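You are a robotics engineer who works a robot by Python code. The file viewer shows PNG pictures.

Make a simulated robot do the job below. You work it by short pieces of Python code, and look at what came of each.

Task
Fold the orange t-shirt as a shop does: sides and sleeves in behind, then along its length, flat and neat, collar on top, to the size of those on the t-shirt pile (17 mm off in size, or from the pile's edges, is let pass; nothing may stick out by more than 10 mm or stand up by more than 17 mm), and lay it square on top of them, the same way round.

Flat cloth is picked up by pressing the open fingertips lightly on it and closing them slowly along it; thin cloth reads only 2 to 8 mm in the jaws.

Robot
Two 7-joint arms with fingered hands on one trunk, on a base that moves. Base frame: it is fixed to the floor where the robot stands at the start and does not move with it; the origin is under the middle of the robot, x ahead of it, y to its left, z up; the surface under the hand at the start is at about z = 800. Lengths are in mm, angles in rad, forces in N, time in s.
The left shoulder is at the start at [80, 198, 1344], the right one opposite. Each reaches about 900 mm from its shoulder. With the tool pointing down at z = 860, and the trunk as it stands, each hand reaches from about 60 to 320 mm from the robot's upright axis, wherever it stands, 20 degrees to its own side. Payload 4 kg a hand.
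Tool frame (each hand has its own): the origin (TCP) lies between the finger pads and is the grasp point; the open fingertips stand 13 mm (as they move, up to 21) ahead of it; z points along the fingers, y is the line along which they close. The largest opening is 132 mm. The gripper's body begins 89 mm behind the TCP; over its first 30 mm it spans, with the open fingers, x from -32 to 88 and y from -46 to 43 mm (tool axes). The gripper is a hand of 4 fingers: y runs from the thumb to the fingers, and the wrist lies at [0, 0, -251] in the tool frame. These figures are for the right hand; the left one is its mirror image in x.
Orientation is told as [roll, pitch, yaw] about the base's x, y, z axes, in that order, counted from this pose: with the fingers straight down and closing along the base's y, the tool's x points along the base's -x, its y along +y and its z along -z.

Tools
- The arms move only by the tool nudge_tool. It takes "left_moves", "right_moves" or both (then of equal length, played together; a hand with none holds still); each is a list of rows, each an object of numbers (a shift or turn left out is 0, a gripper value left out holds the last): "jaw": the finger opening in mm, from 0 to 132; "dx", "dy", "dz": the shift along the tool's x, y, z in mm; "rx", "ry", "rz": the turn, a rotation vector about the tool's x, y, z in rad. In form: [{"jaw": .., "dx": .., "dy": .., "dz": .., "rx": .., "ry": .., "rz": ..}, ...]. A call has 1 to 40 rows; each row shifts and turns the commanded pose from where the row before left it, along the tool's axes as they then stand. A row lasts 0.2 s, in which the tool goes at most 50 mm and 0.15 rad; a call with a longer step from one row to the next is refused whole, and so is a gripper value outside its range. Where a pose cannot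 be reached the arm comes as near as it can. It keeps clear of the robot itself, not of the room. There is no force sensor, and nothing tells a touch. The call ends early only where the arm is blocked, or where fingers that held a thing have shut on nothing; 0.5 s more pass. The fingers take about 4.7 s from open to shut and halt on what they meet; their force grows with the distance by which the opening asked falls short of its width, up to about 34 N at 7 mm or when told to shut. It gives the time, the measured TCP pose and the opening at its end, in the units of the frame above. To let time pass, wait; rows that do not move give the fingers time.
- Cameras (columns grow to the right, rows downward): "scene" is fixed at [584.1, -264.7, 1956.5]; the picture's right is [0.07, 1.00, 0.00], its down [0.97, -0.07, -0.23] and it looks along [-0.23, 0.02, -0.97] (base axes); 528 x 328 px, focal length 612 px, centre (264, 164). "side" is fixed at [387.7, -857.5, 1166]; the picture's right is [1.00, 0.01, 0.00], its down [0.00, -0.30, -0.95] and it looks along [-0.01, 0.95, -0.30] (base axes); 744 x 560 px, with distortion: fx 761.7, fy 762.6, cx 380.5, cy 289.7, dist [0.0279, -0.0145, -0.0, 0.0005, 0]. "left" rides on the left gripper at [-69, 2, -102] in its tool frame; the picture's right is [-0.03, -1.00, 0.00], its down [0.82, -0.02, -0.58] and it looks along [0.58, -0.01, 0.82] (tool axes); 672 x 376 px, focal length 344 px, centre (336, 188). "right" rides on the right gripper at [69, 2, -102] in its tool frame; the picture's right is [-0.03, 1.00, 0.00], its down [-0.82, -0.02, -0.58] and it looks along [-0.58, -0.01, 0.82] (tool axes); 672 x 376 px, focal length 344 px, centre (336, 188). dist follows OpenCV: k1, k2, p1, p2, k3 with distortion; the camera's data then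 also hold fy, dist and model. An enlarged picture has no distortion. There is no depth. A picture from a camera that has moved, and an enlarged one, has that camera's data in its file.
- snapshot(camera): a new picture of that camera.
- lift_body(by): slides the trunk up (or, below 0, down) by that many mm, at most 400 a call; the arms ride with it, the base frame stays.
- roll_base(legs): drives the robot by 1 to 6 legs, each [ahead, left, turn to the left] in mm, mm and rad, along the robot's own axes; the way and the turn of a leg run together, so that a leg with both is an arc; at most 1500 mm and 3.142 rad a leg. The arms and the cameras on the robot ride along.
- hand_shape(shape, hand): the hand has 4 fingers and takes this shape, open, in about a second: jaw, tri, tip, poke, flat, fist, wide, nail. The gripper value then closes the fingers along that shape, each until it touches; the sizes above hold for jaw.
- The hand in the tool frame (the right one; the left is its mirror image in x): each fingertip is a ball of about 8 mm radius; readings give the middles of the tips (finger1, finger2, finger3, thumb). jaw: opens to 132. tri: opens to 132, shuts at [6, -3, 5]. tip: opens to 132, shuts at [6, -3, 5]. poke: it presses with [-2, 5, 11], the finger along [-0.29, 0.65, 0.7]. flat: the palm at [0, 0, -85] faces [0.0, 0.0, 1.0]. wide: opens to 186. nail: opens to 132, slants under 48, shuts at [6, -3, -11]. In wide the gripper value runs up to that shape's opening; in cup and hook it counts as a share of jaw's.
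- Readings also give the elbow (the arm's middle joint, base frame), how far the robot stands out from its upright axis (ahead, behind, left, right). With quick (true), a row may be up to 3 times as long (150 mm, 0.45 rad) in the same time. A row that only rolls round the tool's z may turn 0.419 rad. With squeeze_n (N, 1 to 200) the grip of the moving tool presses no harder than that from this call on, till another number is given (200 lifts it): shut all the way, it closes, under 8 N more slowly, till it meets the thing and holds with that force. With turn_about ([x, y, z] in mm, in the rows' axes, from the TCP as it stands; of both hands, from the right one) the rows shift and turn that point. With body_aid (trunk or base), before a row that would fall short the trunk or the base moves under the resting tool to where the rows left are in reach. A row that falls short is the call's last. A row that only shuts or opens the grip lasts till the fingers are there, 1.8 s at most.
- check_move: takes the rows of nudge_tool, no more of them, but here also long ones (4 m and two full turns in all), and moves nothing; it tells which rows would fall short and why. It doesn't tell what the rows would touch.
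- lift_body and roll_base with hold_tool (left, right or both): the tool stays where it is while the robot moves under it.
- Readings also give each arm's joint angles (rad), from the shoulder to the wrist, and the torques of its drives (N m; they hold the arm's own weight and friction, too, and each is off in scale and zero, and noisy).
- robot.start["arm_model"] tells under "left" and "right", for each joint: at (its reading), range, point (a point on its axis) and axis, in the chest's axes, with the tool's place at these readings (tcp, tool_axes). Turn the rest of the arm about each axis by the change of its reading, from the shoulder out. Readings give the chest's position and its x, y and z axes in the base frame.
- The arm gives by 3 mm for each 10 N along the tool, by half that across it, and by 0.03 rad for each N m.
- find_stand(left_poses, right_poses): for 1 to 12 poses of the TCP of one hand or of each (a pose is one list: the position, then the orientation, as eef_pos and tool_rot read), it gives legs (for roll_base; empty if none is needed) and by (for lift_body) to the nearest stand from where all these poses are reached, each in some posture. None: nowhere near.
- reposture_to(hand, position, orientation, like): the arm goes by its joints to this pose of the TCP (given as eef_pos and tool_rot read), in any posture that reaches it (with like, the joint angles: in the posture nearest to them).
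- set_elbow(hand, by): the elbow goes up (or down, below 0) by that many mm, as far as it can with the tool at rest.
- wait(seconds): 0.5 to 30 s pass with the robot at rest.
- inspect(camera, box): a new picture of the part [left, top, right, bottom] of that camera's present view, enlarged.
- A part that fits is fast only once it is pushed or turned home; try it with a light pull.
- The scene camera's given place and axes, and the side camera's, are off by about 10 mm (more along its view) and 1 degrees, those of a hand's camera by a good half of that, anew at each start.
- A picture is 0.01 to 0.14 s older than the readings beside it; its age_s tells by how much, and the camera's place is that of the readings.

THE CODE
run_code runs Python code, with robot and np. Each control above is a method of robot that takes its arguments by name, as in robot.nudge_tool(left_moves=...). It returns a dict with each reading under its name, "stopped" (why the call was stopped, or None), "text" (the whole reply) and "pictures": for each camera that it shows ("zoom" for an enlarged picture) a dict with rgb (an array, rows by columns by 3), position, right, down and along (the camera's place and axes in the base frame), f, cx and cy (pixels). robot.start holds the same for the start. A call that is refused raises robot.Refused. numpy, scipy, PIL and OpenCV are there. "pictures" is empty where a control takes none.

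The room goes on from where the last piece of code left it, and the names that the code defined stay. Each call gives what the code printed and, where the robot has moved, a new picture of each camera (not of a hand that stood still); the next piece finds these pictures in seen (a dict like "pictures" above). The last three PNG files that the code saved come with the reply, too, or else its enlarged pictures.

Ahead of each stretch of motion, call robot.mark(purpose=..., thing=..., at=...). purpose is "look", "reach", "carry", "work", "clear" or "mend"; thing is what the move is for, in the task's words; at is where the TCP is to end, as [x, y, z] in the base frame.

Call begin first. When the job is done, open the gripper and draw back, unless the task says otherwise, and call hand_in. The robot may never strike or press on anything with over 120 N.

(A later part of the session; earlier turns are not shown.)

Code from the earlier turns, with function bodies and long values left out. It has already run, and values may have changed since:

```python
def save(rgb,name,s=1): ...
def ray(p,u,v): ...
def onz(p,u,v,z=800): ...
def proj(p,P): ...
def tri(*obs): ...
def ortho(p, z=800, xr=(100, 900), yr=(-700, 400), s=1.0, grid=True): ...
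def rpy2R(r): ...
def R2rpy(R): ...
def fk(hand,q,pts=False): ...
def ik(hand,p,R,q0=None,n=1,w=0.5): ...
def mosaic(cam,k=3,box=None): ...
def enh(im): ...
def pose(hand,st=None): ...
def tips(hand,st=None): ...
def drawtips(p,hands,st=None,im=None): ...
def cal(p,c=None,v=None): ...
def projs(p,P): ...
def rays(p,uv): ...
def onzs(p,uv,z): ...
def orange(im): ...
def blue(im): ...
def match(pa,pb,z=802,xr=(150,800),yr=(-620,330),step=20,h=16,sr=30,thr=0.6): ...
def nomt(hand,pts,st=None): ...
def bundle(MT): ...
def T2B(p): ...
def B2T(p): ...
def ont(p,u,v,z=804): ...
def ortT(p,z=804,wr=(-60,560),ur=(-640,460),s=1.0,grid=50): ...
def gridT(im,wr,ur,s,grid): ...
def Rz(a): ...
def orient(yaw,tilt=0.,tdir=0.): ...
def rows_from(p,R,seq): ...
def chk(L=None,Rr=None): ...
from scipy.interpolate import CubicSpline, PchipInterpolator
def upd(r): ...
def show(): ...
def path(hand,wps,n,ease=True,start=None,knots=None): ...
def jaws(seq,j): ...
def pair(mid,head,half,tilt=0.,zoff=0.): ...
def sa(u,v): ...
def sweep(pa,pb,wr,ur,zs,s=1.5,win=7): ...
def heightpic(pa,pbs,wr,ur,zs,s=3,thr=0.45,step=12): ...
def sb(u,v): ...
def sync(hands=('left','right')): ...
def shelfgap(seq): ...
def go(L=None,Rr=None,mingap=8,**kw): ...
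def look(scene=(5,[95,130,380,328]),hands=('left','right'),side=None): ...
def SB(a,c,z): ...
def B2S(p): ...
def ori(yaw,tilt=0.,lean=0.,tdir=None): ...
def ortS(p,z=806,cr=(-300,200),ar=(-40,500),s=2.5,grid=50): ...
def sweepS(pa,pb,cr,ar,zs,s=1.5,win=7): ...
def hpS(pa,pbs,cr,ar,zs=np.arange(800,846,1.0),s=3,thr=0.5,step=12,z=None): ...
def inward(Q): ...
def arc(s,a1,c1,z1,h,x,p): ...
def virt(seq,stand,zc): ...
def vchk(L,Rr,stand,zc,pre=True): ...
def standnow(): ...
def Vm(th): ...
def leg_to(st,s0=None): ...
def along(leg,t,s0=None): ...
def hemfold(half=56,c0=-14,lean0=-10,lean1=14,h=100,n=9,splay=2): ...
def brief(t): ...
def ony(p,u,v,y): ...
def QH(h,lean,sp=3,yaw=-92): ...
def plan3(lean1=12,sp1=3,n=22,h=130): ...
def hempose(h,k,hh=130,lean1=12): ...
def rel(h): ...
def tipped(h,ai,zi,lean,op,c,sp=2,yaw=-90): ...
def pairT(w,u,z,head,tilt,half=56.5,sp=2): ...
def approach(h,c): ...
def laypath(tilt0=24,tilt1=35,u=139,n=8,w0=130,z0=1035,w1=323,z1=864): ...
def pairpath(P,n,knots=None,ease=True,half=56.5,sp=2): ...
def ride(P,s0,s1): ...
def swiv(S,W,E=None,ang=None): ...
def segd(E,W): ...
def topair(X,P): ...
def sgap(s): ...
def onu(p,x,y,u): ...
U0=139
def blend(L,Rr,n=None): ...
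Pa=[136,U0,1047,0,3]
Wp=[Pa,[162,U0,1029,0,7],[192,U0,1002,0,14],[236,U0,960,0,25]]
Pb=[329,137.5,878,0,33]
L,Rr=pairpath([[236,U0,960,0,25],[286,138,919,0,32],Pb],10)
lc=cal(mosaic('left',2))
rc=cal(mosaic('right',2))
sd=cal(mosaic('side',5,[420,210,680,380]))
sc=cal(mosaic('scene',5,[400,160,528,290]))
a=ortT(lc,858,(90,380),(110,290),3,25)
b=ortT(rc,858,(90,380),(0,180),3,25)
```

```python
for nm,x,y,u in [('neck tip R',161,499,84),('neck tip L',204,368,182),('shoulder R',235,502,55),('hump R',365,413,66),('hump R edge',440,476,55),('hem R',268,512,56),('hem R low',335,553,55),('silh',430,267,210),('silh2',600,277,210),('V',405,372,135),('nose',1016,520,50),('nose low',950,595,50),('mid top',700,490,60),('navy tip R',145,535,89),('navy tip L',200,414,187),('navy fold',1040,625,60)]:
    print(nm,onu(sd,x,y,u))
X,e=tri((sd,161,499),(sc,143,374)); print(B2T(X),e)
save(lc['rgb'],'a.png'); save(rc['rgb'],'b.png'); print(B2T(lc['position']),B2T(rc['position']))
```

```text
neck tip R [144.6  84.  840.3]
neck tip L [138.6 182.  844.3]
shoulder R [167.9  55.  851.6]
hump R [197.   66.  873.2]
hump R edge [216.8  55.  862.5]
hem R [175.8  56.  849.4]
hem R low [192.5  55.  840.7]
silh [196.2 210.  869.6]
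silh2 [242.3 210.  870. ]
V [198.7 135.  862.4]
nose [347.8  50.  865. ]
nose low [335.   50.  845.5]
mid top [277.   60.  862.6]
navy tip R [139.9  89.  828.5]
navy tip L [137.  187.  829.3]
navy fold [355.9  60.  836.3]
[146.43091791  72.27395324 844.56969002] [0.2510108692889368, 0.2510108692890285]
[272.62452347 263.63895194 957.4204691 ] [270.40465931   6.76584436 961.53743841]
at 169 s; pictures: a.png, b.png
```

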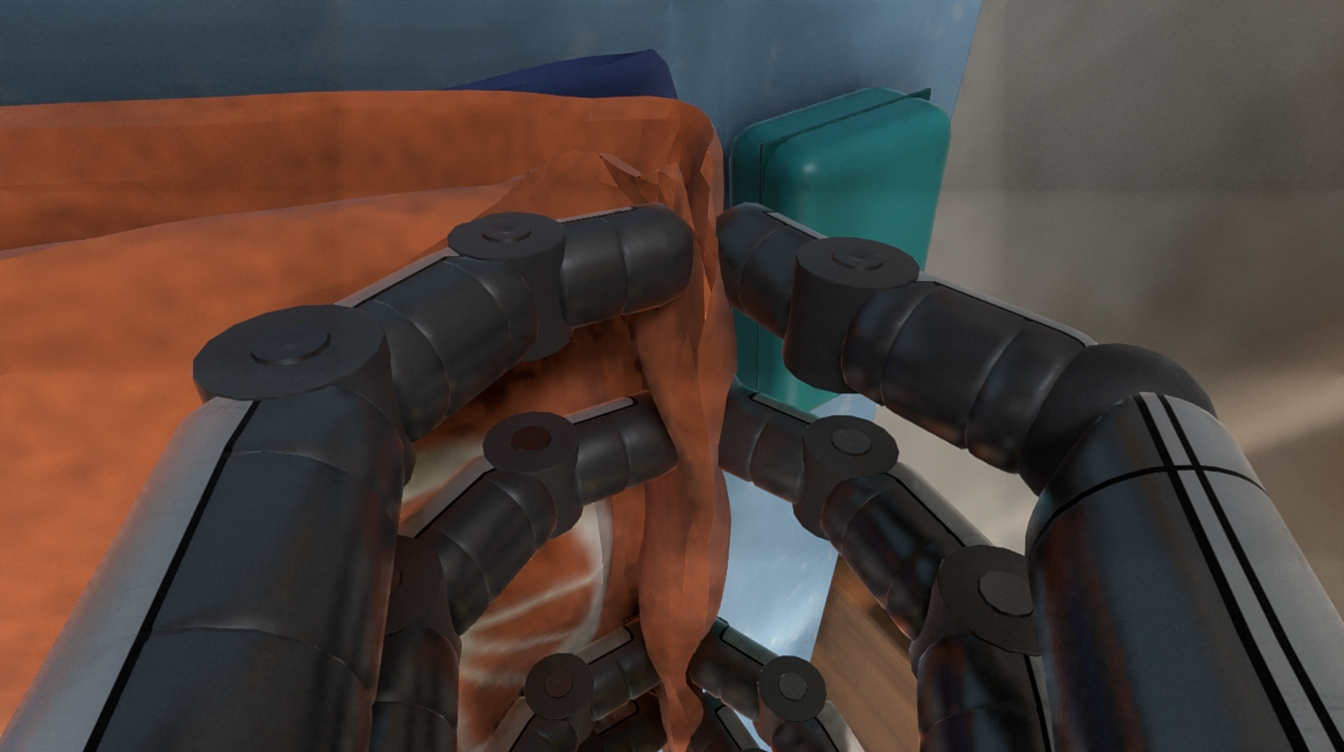

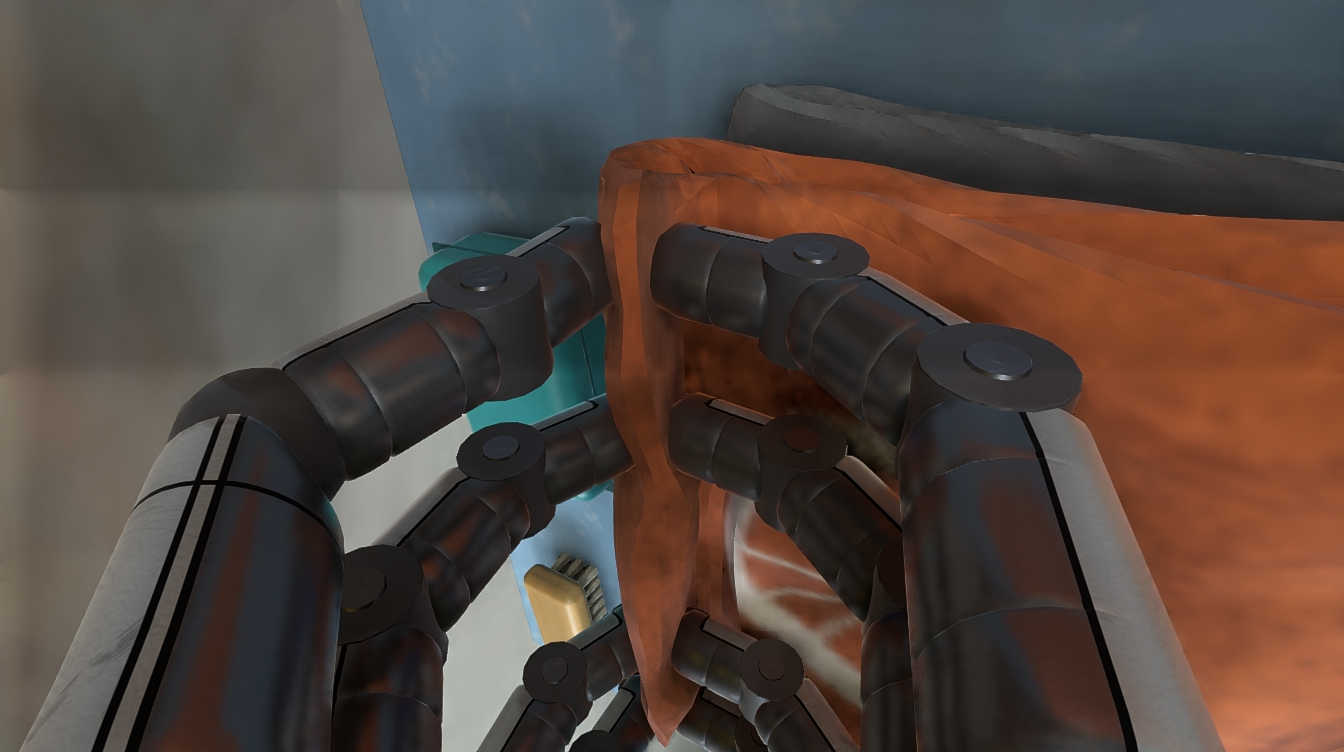

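```python
def neart(w,u,z,tilt,op,half=56.5,sp=2,tz=5):
    """the pair's poses with the middle of the near fingertips at (w,u,z)"""
    out=[]
    for p,Q in pairT(w,u,z,0,tilt,half,sp):
        out.append((p-Q[:,1]*(op/2+8)-Q[:,2]*tz,Q))
    return out
print([B2T(t).round(1) for t in tips('right')])
print(B2T(pose('right')[0]+pose('right')[1][:,1]*10)-B2T(pose('right')[0]))
seq=[(322,139,872,34,2,1.5,None),(321,140.5,870,35,2,1.5,None),(321,140.5,870,35.5,8,3,14),(321,140.5,870,36,14,5,20),(321,140.5,870,36.5,20,5,26),(321,140.5,870,37,26,5,32),(321,140.5,870,37.5,32,5,38),(321,140.5,870,38,38,5,40),(321,140.5,870,38,40,5,40)]
L=[];Rr=[]
for w,u,z,t,op,tz,j in seq:
    l,r_=neart(w,u,z,t,op,tz=tz); L.append(l+(j,)); Rr.append(r_+(j,))
print([B2T(s[0]).round(1) for s in Rr],[sgap(s) for s in L])
go(L,Rr,dry=True)
```

```text
[array([323.6,  64.7, 874.4]), array([321.4, 100.2, 873.4]), array([336.7, 100.7, 883.1]), array([339.1,  63.8, 881.5])]
[-8.37695923  0.01127528 -5.46135761]
[array([328.6,  82.4, 878.3]), array([327.5,  83.9, 876.4]), array([329. ,  83.9, 879.4]), array([330.2,  83.8, 882.9]), array([332.5,  83.8, 884.7]), array([334.8,  83.8, 886.6]), array([337. ,  83.8, 888.6]), array([339.2,  83.8, 890.6]), array([340. ,  83.8, 891.2])] [36, 42, 41, 39, 38, 37, 37, 36, 35]
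shelf gap 25
shelf gap 25
left_moves 9 3.6 0.017
right_moves 9 3.6 0.017
every row is in reach
at 169 s; pictures: scene, side
```

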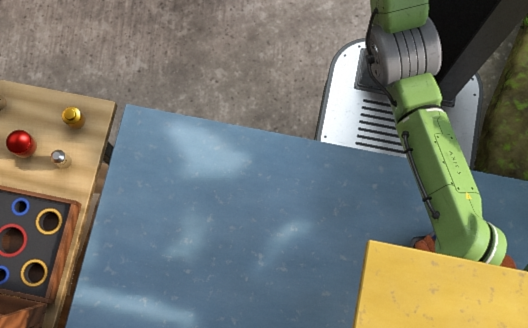

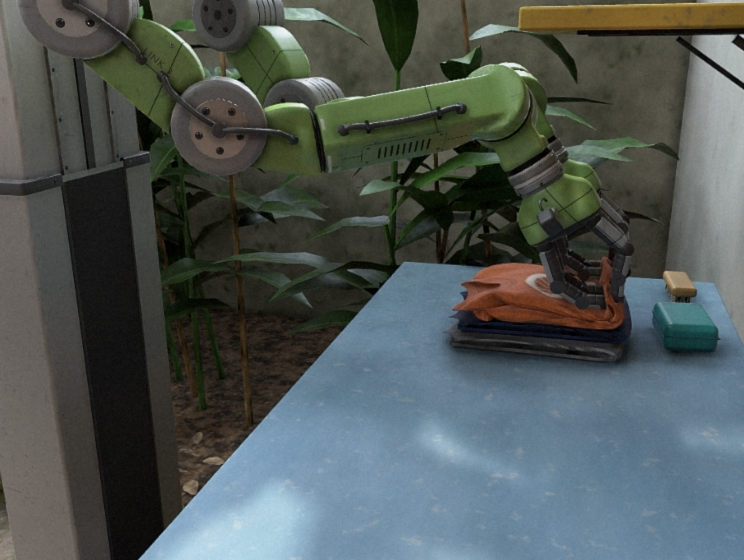

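```python
robot.mark(purpose='carry',thing='orange t-shirt',at=[float(x) for x in L[-1][0]])
r=go(L,Rr); show()
for h in ('left','right'): print([B2T(t).round(1) for t in tips(h)])
lc=cal(mosaic('left',2)); rc=cal(mosaic('right',2))
sd=cal(mosaic('side',5,[420,210,680,380]))
save(sd['rgb'],'a.png'); save(lc['rgb'],'b.png'); save(rc['rgb'],'c.png')
```

```text
left T [340.3 198.4 891.7] err [0.7 1.1 0.5] rot err [-0.     0.001  0.002] jaw 39.6 tipz [5.5 4.5 4.9 5.9] low [861.4 863.2 897.5 895.3] tq [-0.48, 10.92, 11.78, 6.83, 0.04, -0.68, 0.02]
right T [339.4  85.1 892.4] err [-0.2  1.4  1.2] rot err [ 0.002 -0.002 -0.003] jaw 40.0 tipz [5.  5.7 5.4 5.4] low [862.8 863.3 898.  896.9] tq [-0.34, 10.77, 12.26, 6.25, -0.37, -0.61, 0.22]
t 171.1 base [47.7, 152.5, -0.266] chest [50.6, 150.2, 1365.5]
[array([321.7, 216.3, 869.4]), array([320.5, 180.2, 871.2]), array([364.9, 179.6, 905.5]), array([365.8, 217. , 903.3])]
[array([321. ,  67.4, 870.8]), array([320.6, 103.5, 871.3]), array([364.5, 103. , 906. ]), array([365.2,  67.1, 904.9])]
at 171 s; pictures: scene, right, left, side, a.png, b.png, c.png
```

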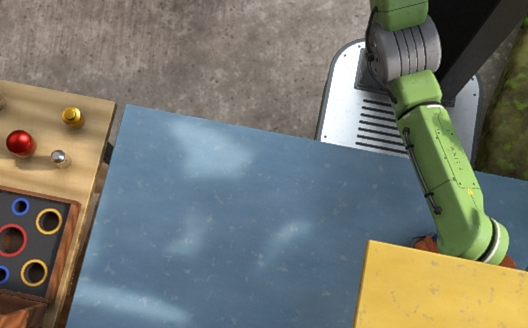

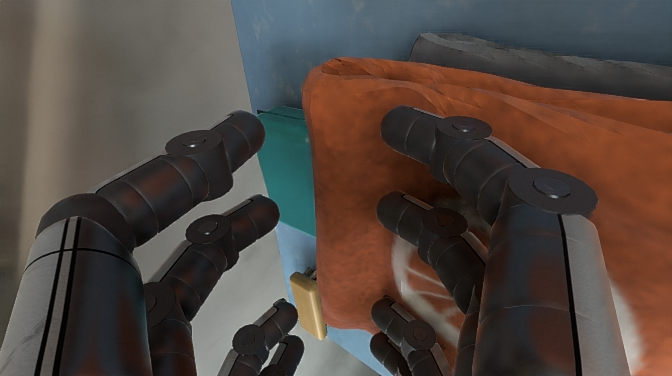

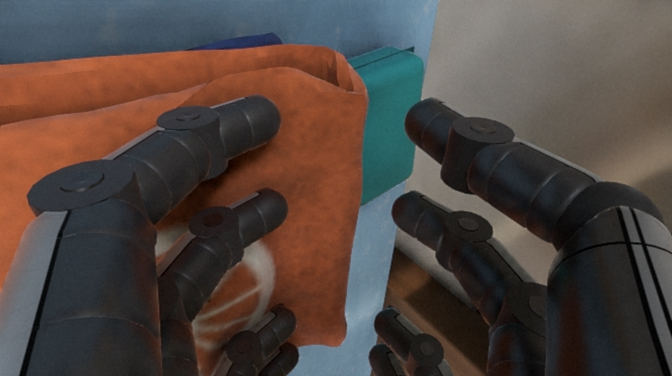

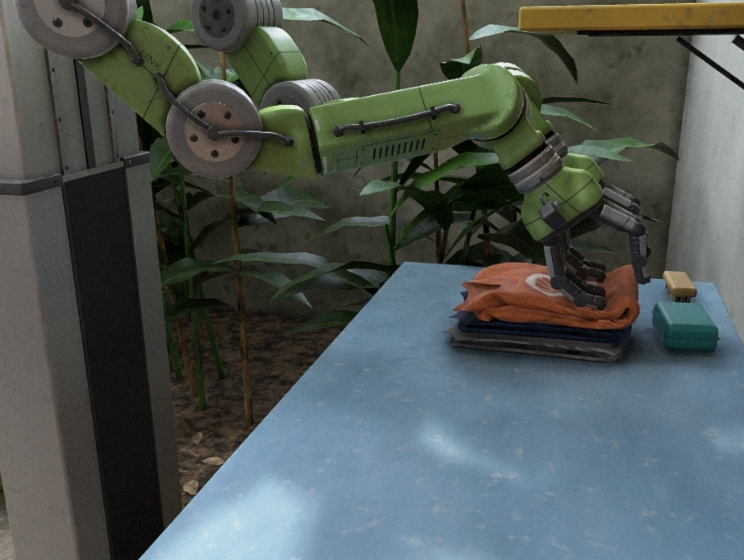

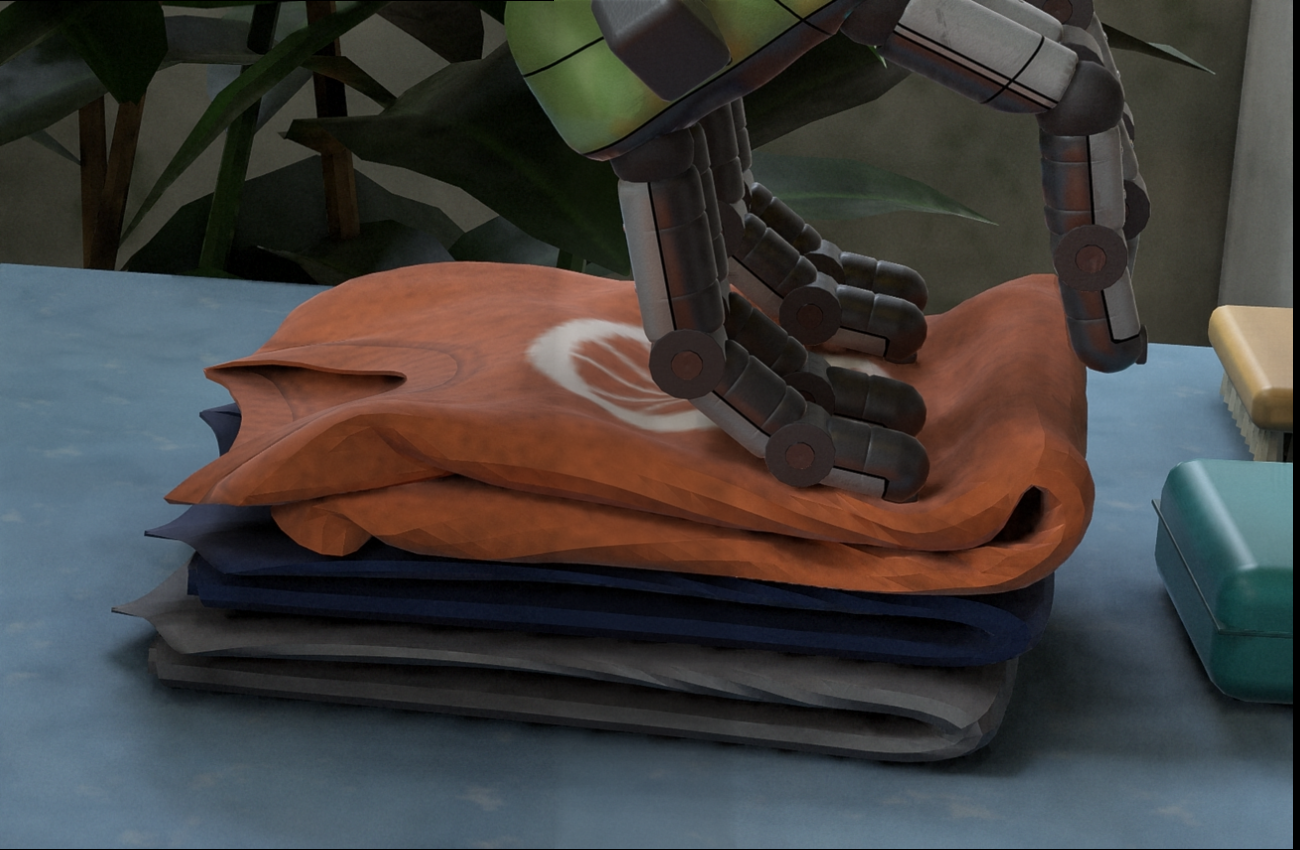

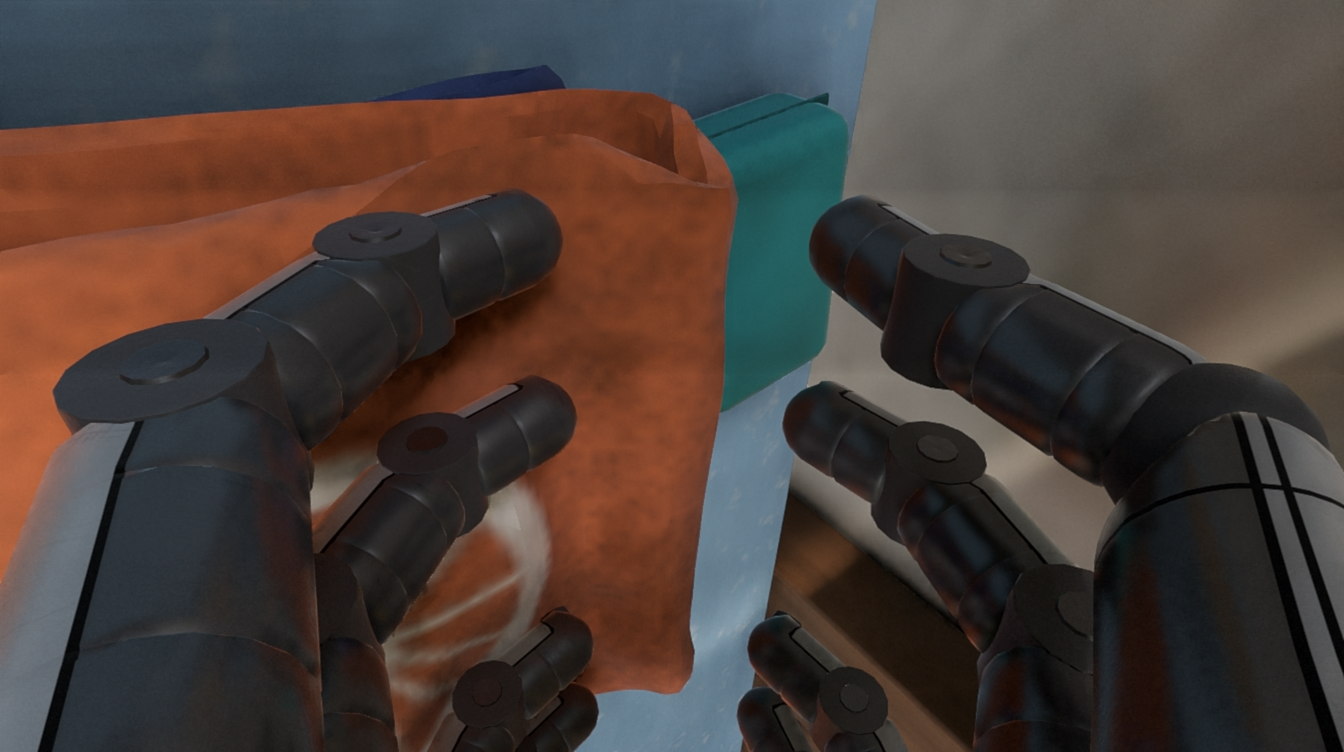

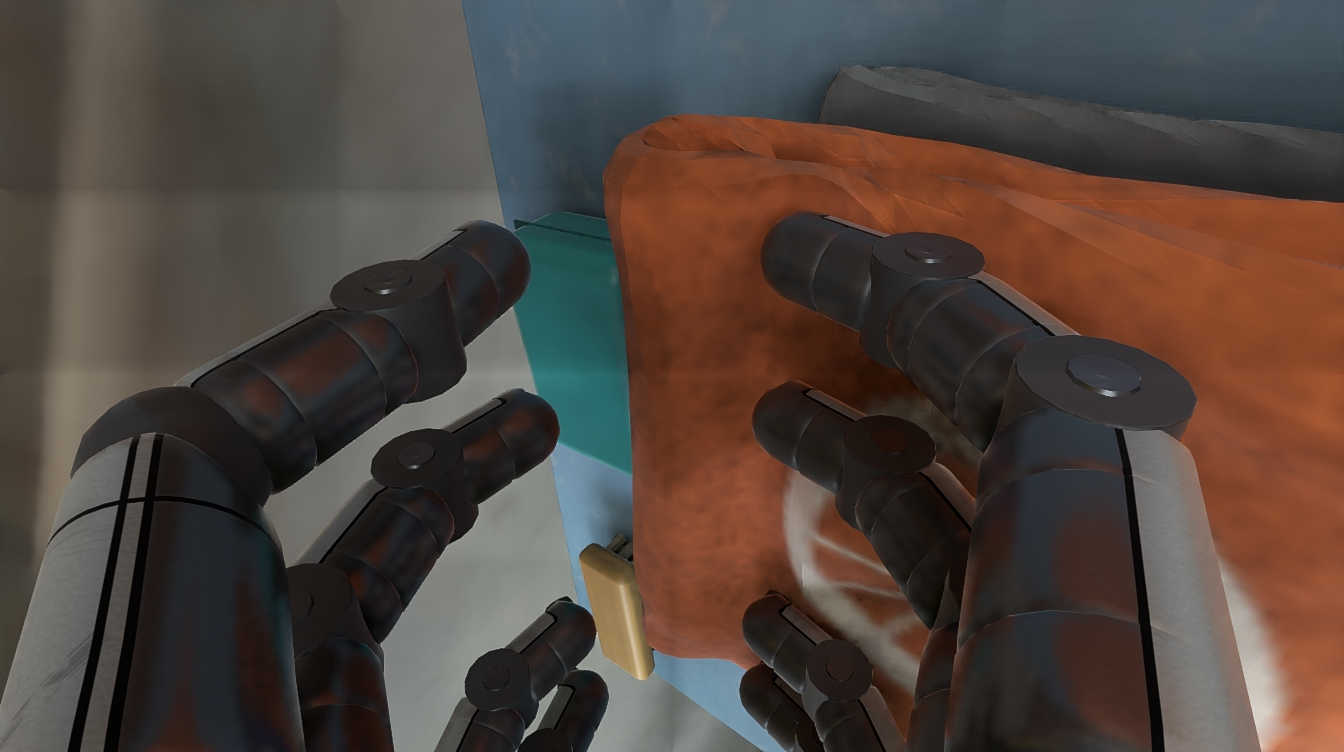

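```python
def nearpath(P,n,op=40,knots=None,half=56.5,sp=2,ease=True):
    P=np.array(P,float)
    if knots is None:
        d=np.maximum(np.linalg.norm(np.diff(P[:,:3],axis=0),axis=1),3.5*np.abs(np.diff(P[:,3])))+1e-6
        s=np.r_[0,np.cumsum(d)]; s/=s[-1]
    else: s=np.array(knots,float)
    t=np.arange(1,n+1)/n
    if ease: t=0.45*t+0.55*(3*t**2-2*t**3)
    X=PchipInterpolator(s,P)(np.clip(t,0,1))
    o=[neart(x[0],x[1],x[2],x[3],op,half=(x[4] if len(x)>4 else half),sp=sp) for x in X]
    return [a[0] for a in o],[a[1] for a in o]
N0=[321,140.5,870,38]; N1=[346,140.5,897,47]
L,Rr=nearpath([N0,[326,140.5,890,43],N1],5)
print([sgap(s) for s in L],shelfgap(L))
robot.mark(purpose='work',thing='orange t-shirt',at=[float(x) for x in L[-1][0]])
r=go(L,Rr); show()
lc=cal(mosaic('left',2)); rc=cal(mosaic('right',2))
sd=cal(mosaic('side',5,[420,210,680,380]))
save(sd['rgb'],'a.png'); save(lc['rgb'],'b.png'); save(rc['rgb'],'c.png')
```

```text
[35, 35, 37, 37, 36] [24, 25, 27, 27, 26]
left T [361.7 198.3 921.1] err [0.5 1.1 0.2] rot err [ 0.    -0.002  0.002] jaw 40.0 tipz [5.5 4.5 4.9 5.9] low [888.1 889.7 930.6 928.6] tq [-0.21, 10.49, 12.14, 7.56, 0.07, -0.8, -0.02]
right T [361.7  85.3 922.4] err [0.7 1.3 1.5] rot err [-0.001 -0.001 -0.002] jaw 40.0 tipz [5.  5.7 5.4 5.4] low [890.2 890.5 931.7 930.9] tq [-0.44, 10.5, 12.02, 5.87, -0.48, -0.54, 0.18]
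t 172.5 base [47.7, 152.5, -0.266] chest [50.9, 150.0, 1365.5]
at 172 s; pictures: scene, right, left, side, a.png, b.png, c.png
```

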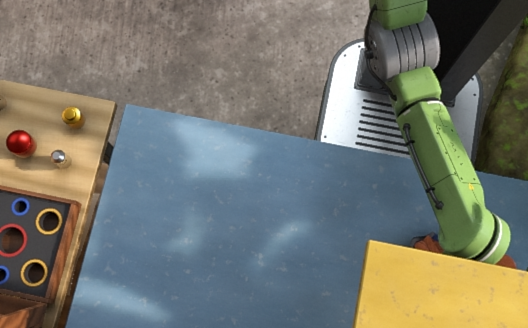

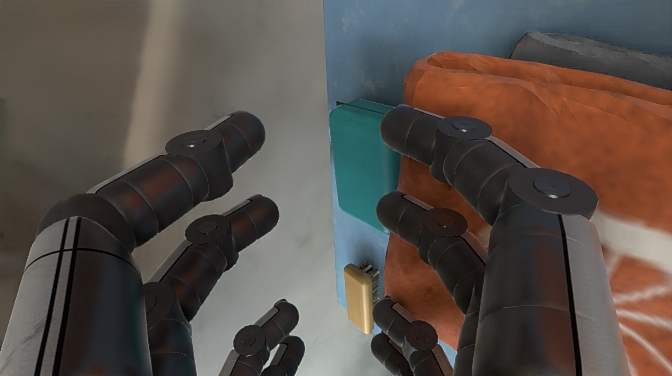

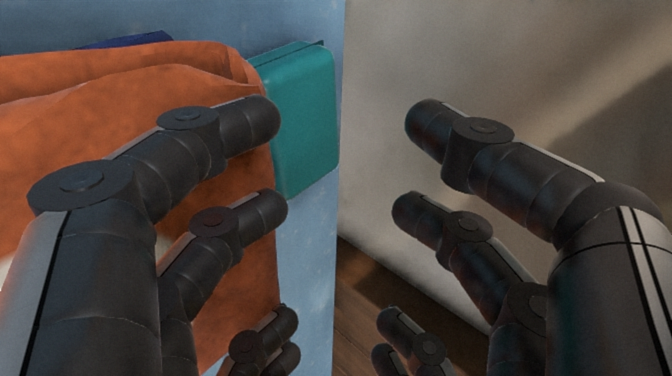

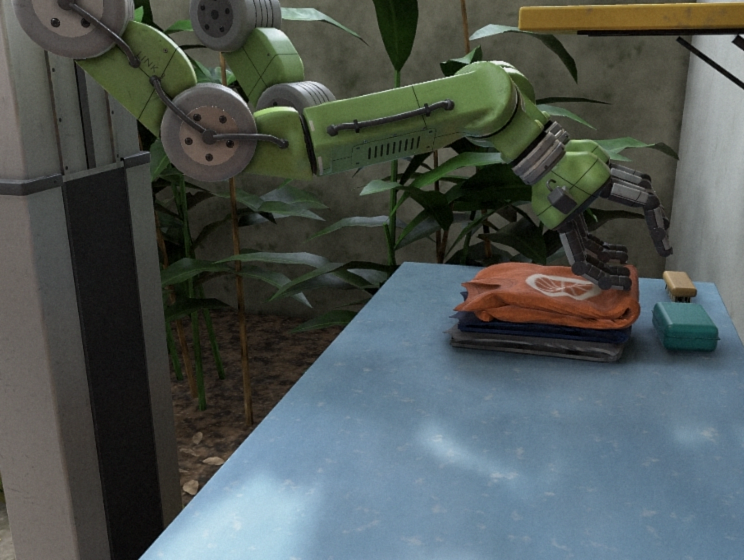

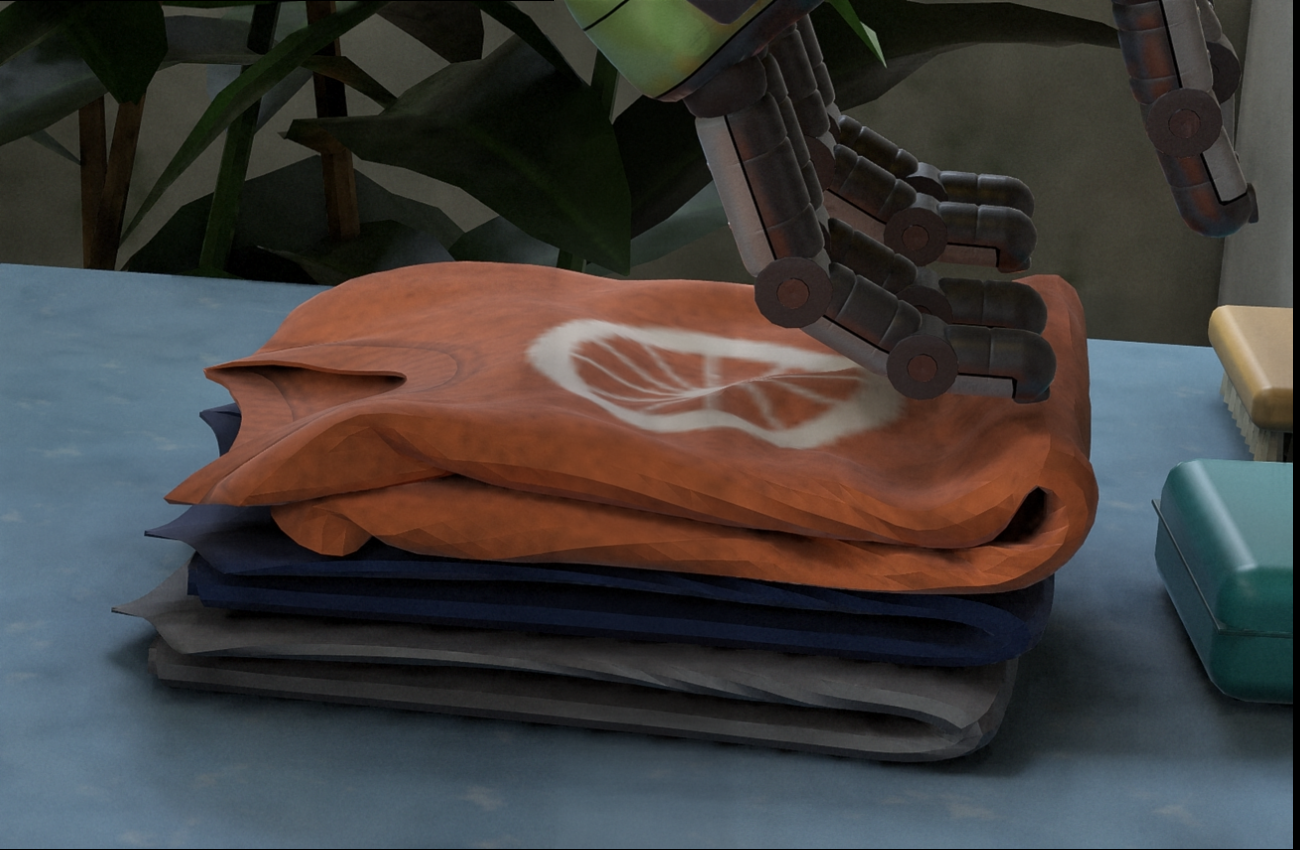

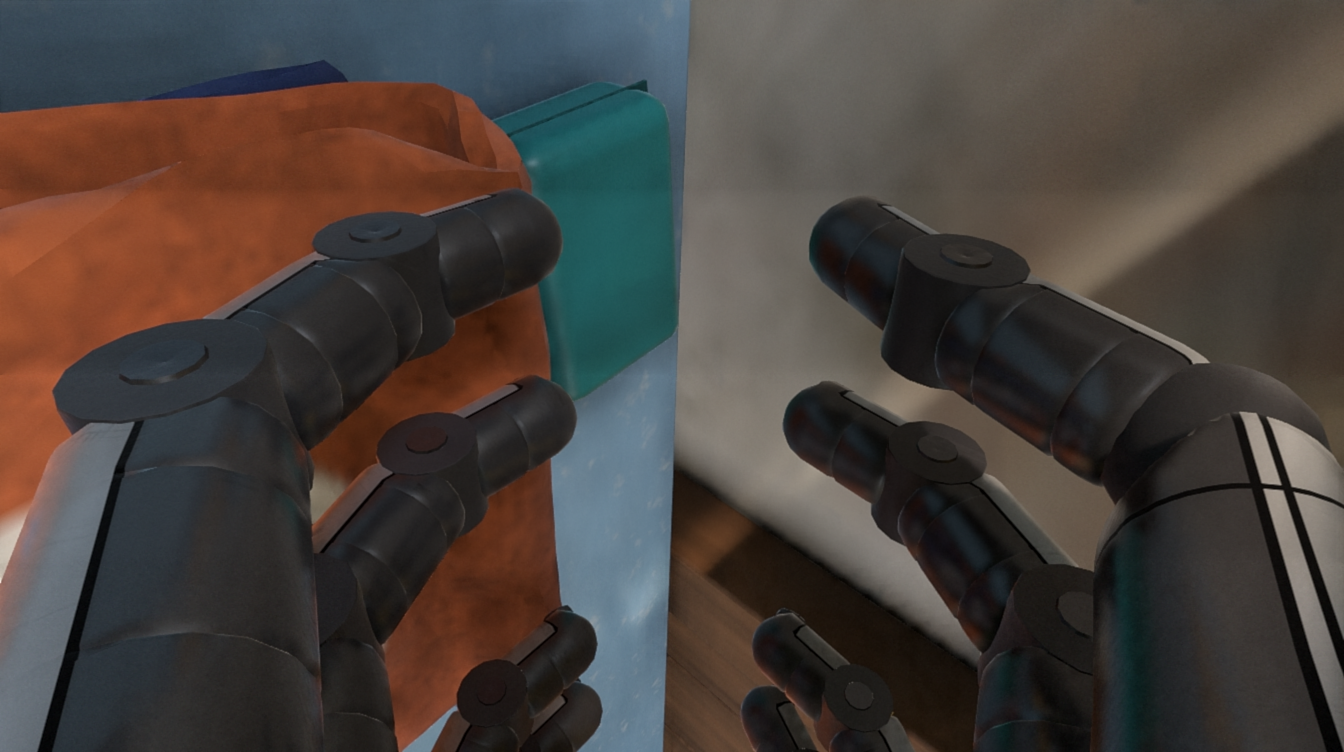

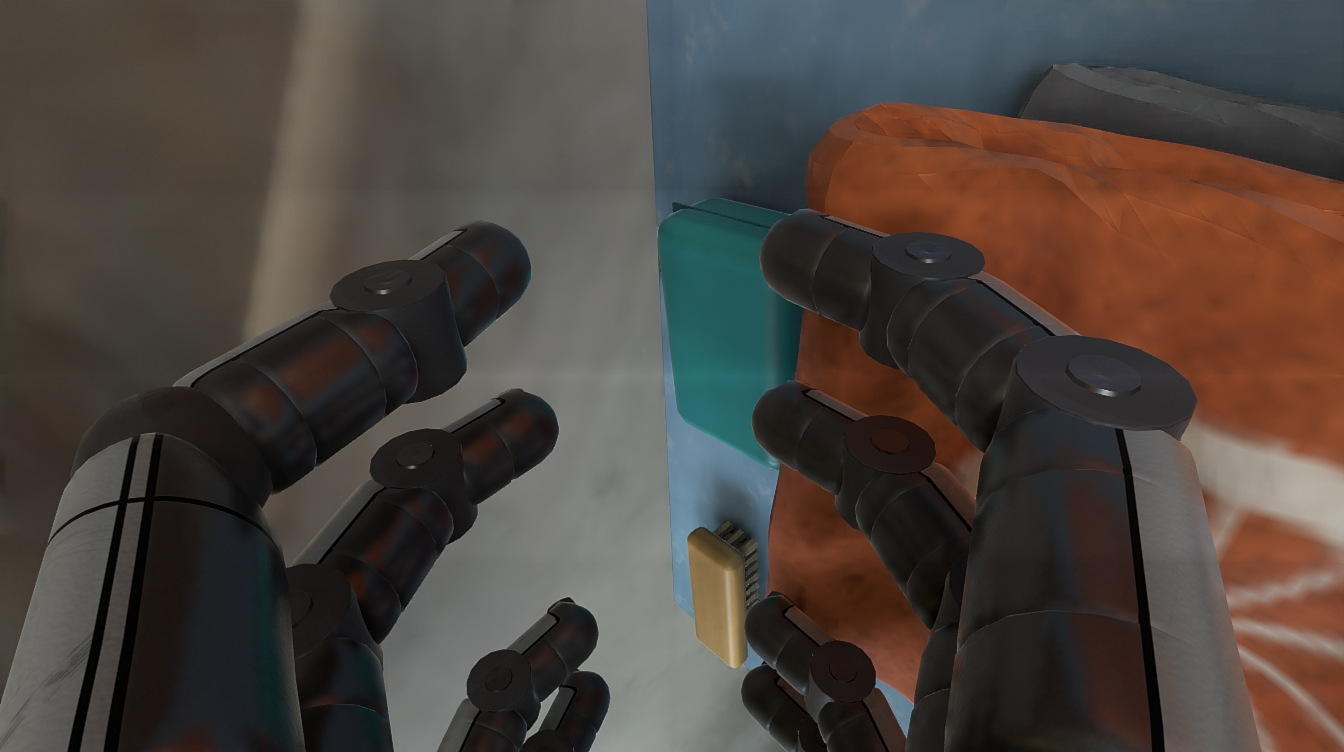

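```python
for nm,x,y,u in [('apex',1098,490,54),('nose top',1047,430,56),('far top',1050,275,222),('dent',925,508,58),('silh',460,262,210)]:
    print(nm,onu(sd,x,y,u))
SD1=sd
N2=[232,140.5,888,48]; N3=[232,140.5,859,48]
L,Rr=nearpath([N1,[275,140.5,899,48],[238,140.5,890,48],[232,140.5,875,48],N3],12)
print([sgap(s) for s in L])
robot.mark(purpose='work',thing='orange t-shirt',at=[float(x) for x in L[-1][0]])
r=go(L,Rr); show()
lc=cal(mosaic('left',2)); rc=cal(mosaic('right',2))
sd=cal(mosaic('side',5,[420,210,680,380]))
save(sd['rgb'],'a.png'); save(lc['rgb'],'b.png'); save(rc['rgb'],'c.png')
```

```text
apex [365.1  54.  872.4]
nose top [352.9  56.  885.2]
far top [359.6 222.  875.6]
dent [328.   58.  863.4]
silh [204.3 210.  871.6]
[40, 47, 56, 67, 79, 91, 106, 121, 131, 141, 146, 150]
left T [246.6 197.6 884. ] err [-0.3  0.6  0.8] rot err [ 0.002 -0.001  0.003] jaw 39.6 tipz [4.7 5.3 4.9 5.9] low [853.4 852.5 893.8 891.9] tq [-0.45, 4.31, 8.37, 6.04, -0.07, -0.39, 0.01]
right T [246.6  85.2 885.5] err [-0.1  1.4  2.3] rot err [ 0.002 -0.003 -0.   ] jaw 39.6 tipz [5.2 5.3 5.4 5.4] low [853.9 854.6 895.3 894.3] tq [0.28, 5.24, 8.73, 4.9, -0.26, -0.31, 0.16]
t 175.3 base [47.7, 152.5, -0.266] chest [48.3, 150.6, 1365.6]
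at 175 s; pictures: scene, right, left, side, a.png, b.png, c.png
```

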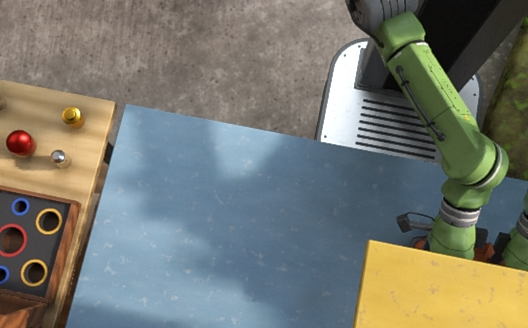

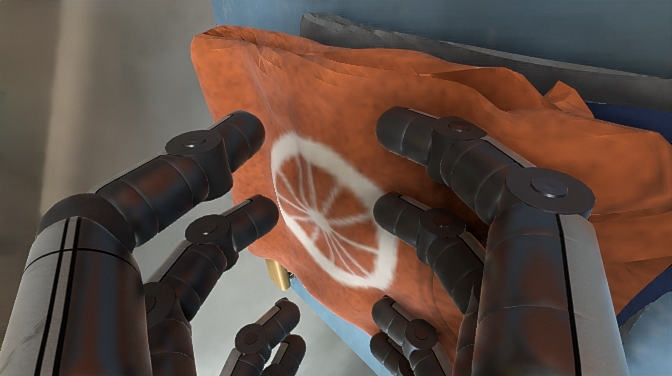

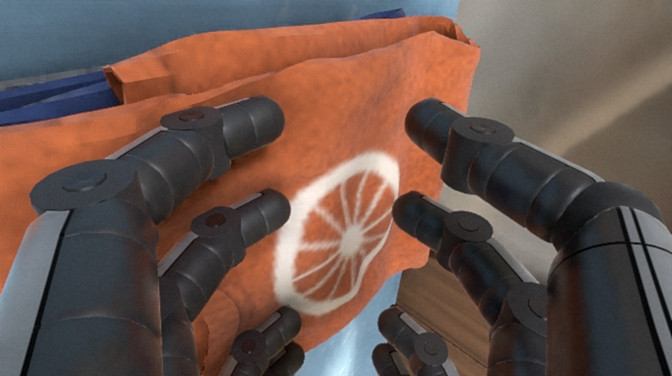

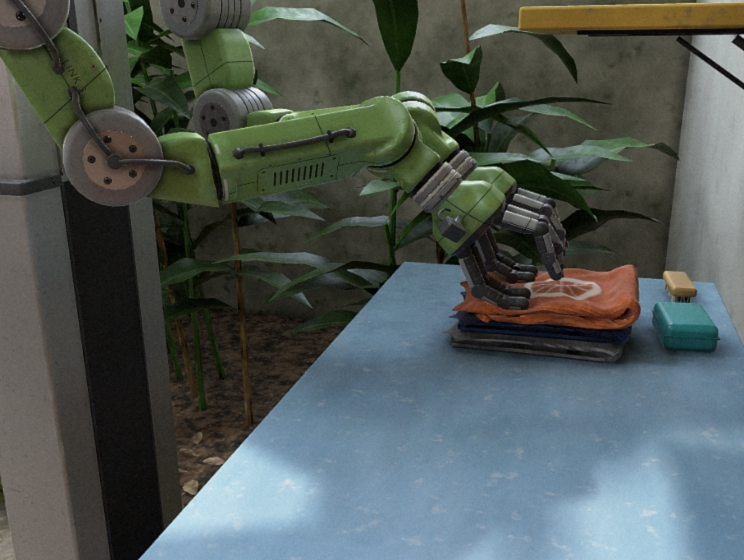

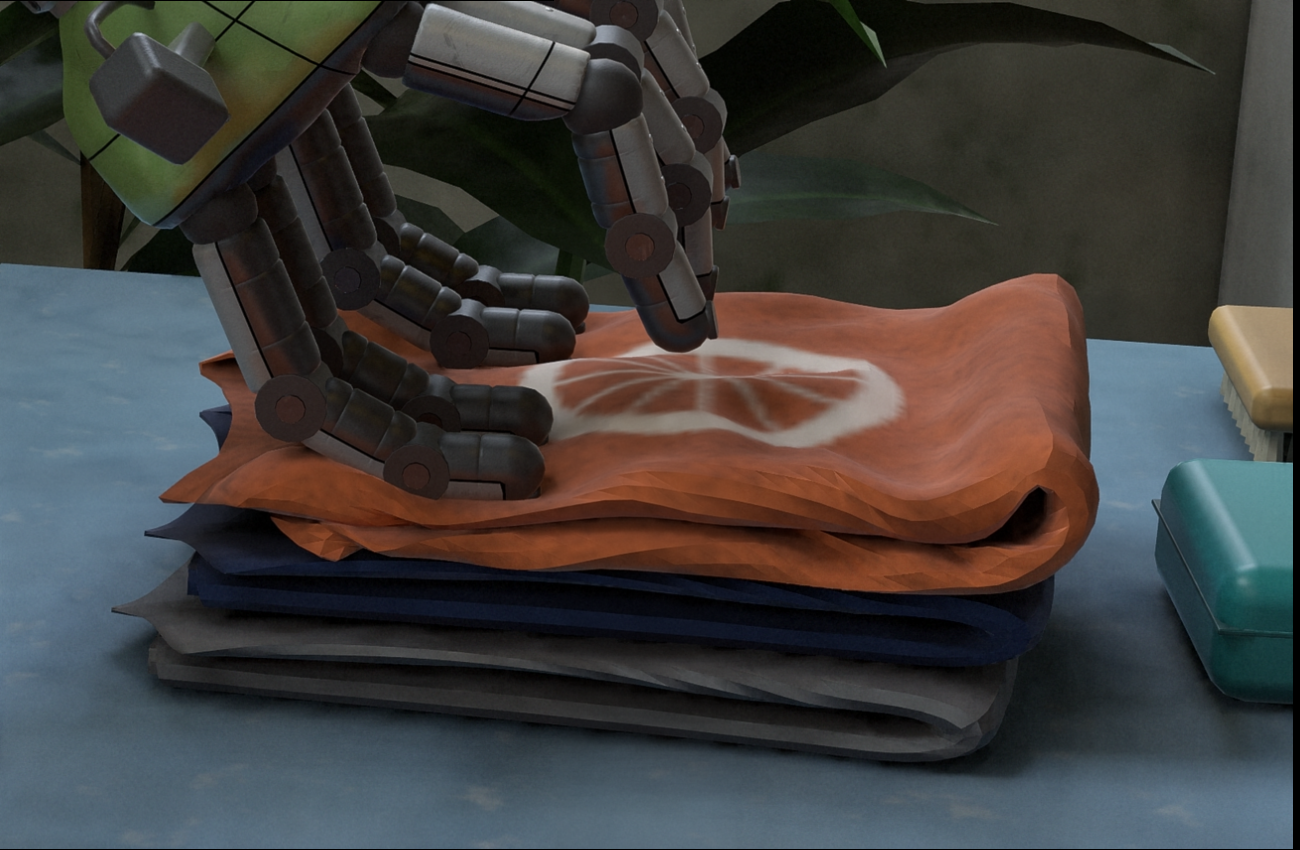

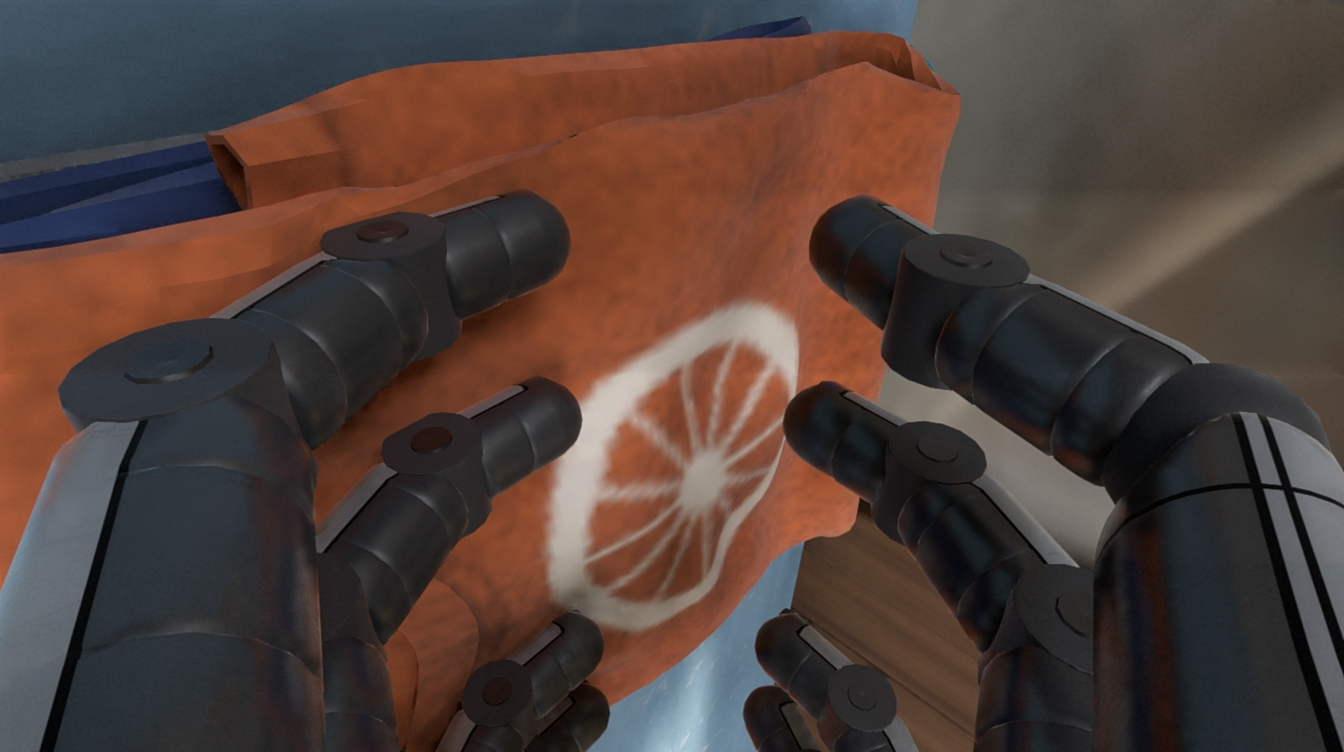

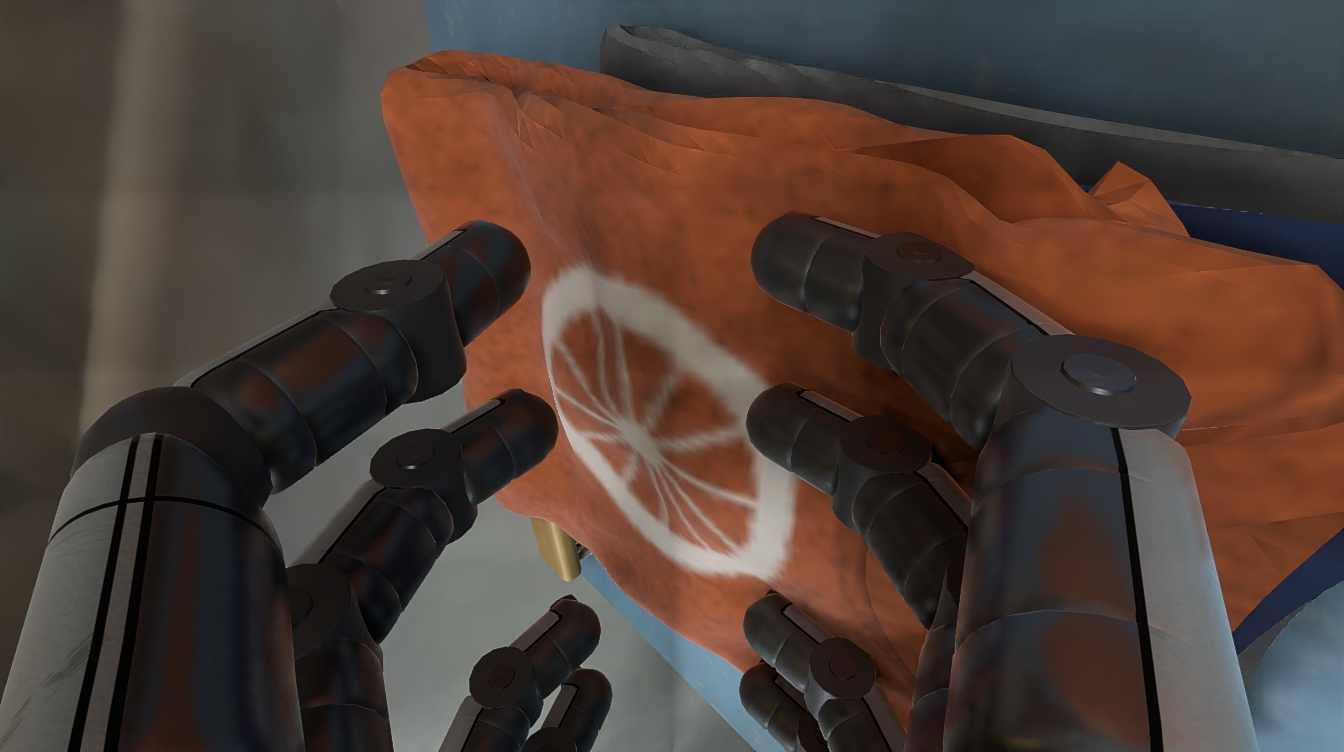

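```python
a=ortT(lc,848,(140,390),(170,270),4,10); b=ortT(rc,848,(140,390),(10,110),4,10)
save(np.hstack([b,a]),'a.png'); print(B2T(lc['position']),B2T(rc['position']))
for h in ('left','right'): print([B2T(t).round(1) for t in tips(h)])
LP3,RP3,SD3=lc,rc,sd
```

```text
[170.95445831 266.22768166 945.80686557] [169.01278956   9.33473047 949.12952416]
[array([233.3, 215.4, 861.4]), array([231.7, 179.2, 860.5]), array([268.4, 178.8, 901.8]), array([269.6, 216.1, 899.9])]
[array([233.2,  67.8, 861.9]), array([232.2, 103.4, 862.6]), array([268.9, 103.1, 903.3]), array([269.8,  67.2, 902.3])]
at 175 s; pictures: a.png
```

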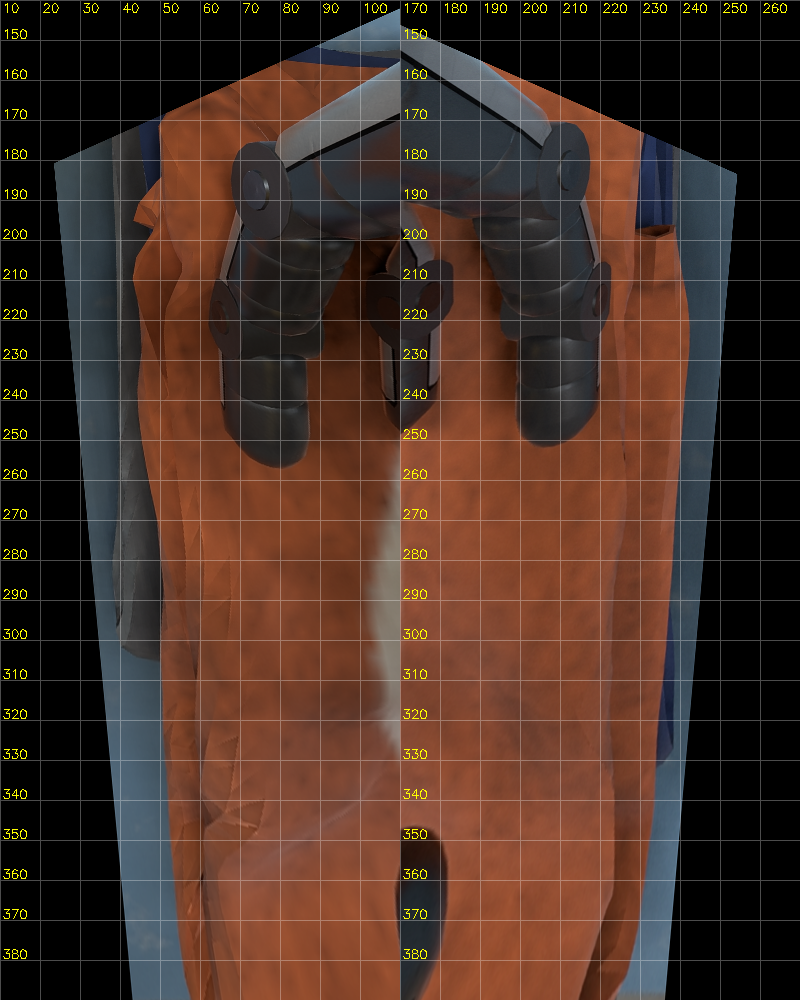

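```python
N4=[221,140.5,859.5,48]
L,Rr=nearpath([N3,N4],3)
robot.mark(purpose='work',thing='orange t-shirt',at=[float(x) for x in neart(210,140.5,859.5,48,40)[0][0]])
r=go(L,Rr); show()
for h in ('left','right'): print([B2T(t).round(1) for t in tips(h)])
lc=cal(mosaic('left',2)); rc=cal(mosaic('right',2))
sd=cal(mosaic('side',5,[420,210,680,380]))
save(sd['rgb'],'a.png')
a=ortT(lc,848,(140,390),(170,270),4,10); b=ortT(rc,848,(140,390),(10,110),4,10)
save(np.hstack([b,a]),'b.png')
```

```text
left T [236.5 198.4 884.4] err [0.8 1.  0.7] rot err [ 0.002 -0.001  0.002] jaw 39.6 tipz [4.7 6.2 4.9 5.9] low [853.8 852.  894.2 892.3] tq [-0.34, 3.44, 7.63, 6.21, -0.04, -0.34, -0.02]
right T [236.1  84.8 885.4] err [0.3 0.9 1.7] rot err [ 0.    -0.002 -0.   ] jaw 40.3 tipz [4.5 5.4 5.4 5.4] low [853.5 853.3 895.1 894.3] tq [-0.64, 3.93, 8.74, 5.24, -0.2, 0.01, 0.2]
t 176.4 base [47.7, 152.5, -0.266] chest [49.1, 150.5, 1365.5]
[array([223.3, 216.1, 861.8]), array([222.2, 180.9, 860. ]), array([258.3, 179.5, 902.2]), array([259.6, 216.8, 900.3])]
[array([221.6,  66.6, 861.5]), array([220.9, 103.4, 861.3]), array([258.4, 102.7, 903.1]), array([259.4,  66.9, 902.3])]
at 177 s; pictures: scene, right, left, side, a.png, b.png
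```

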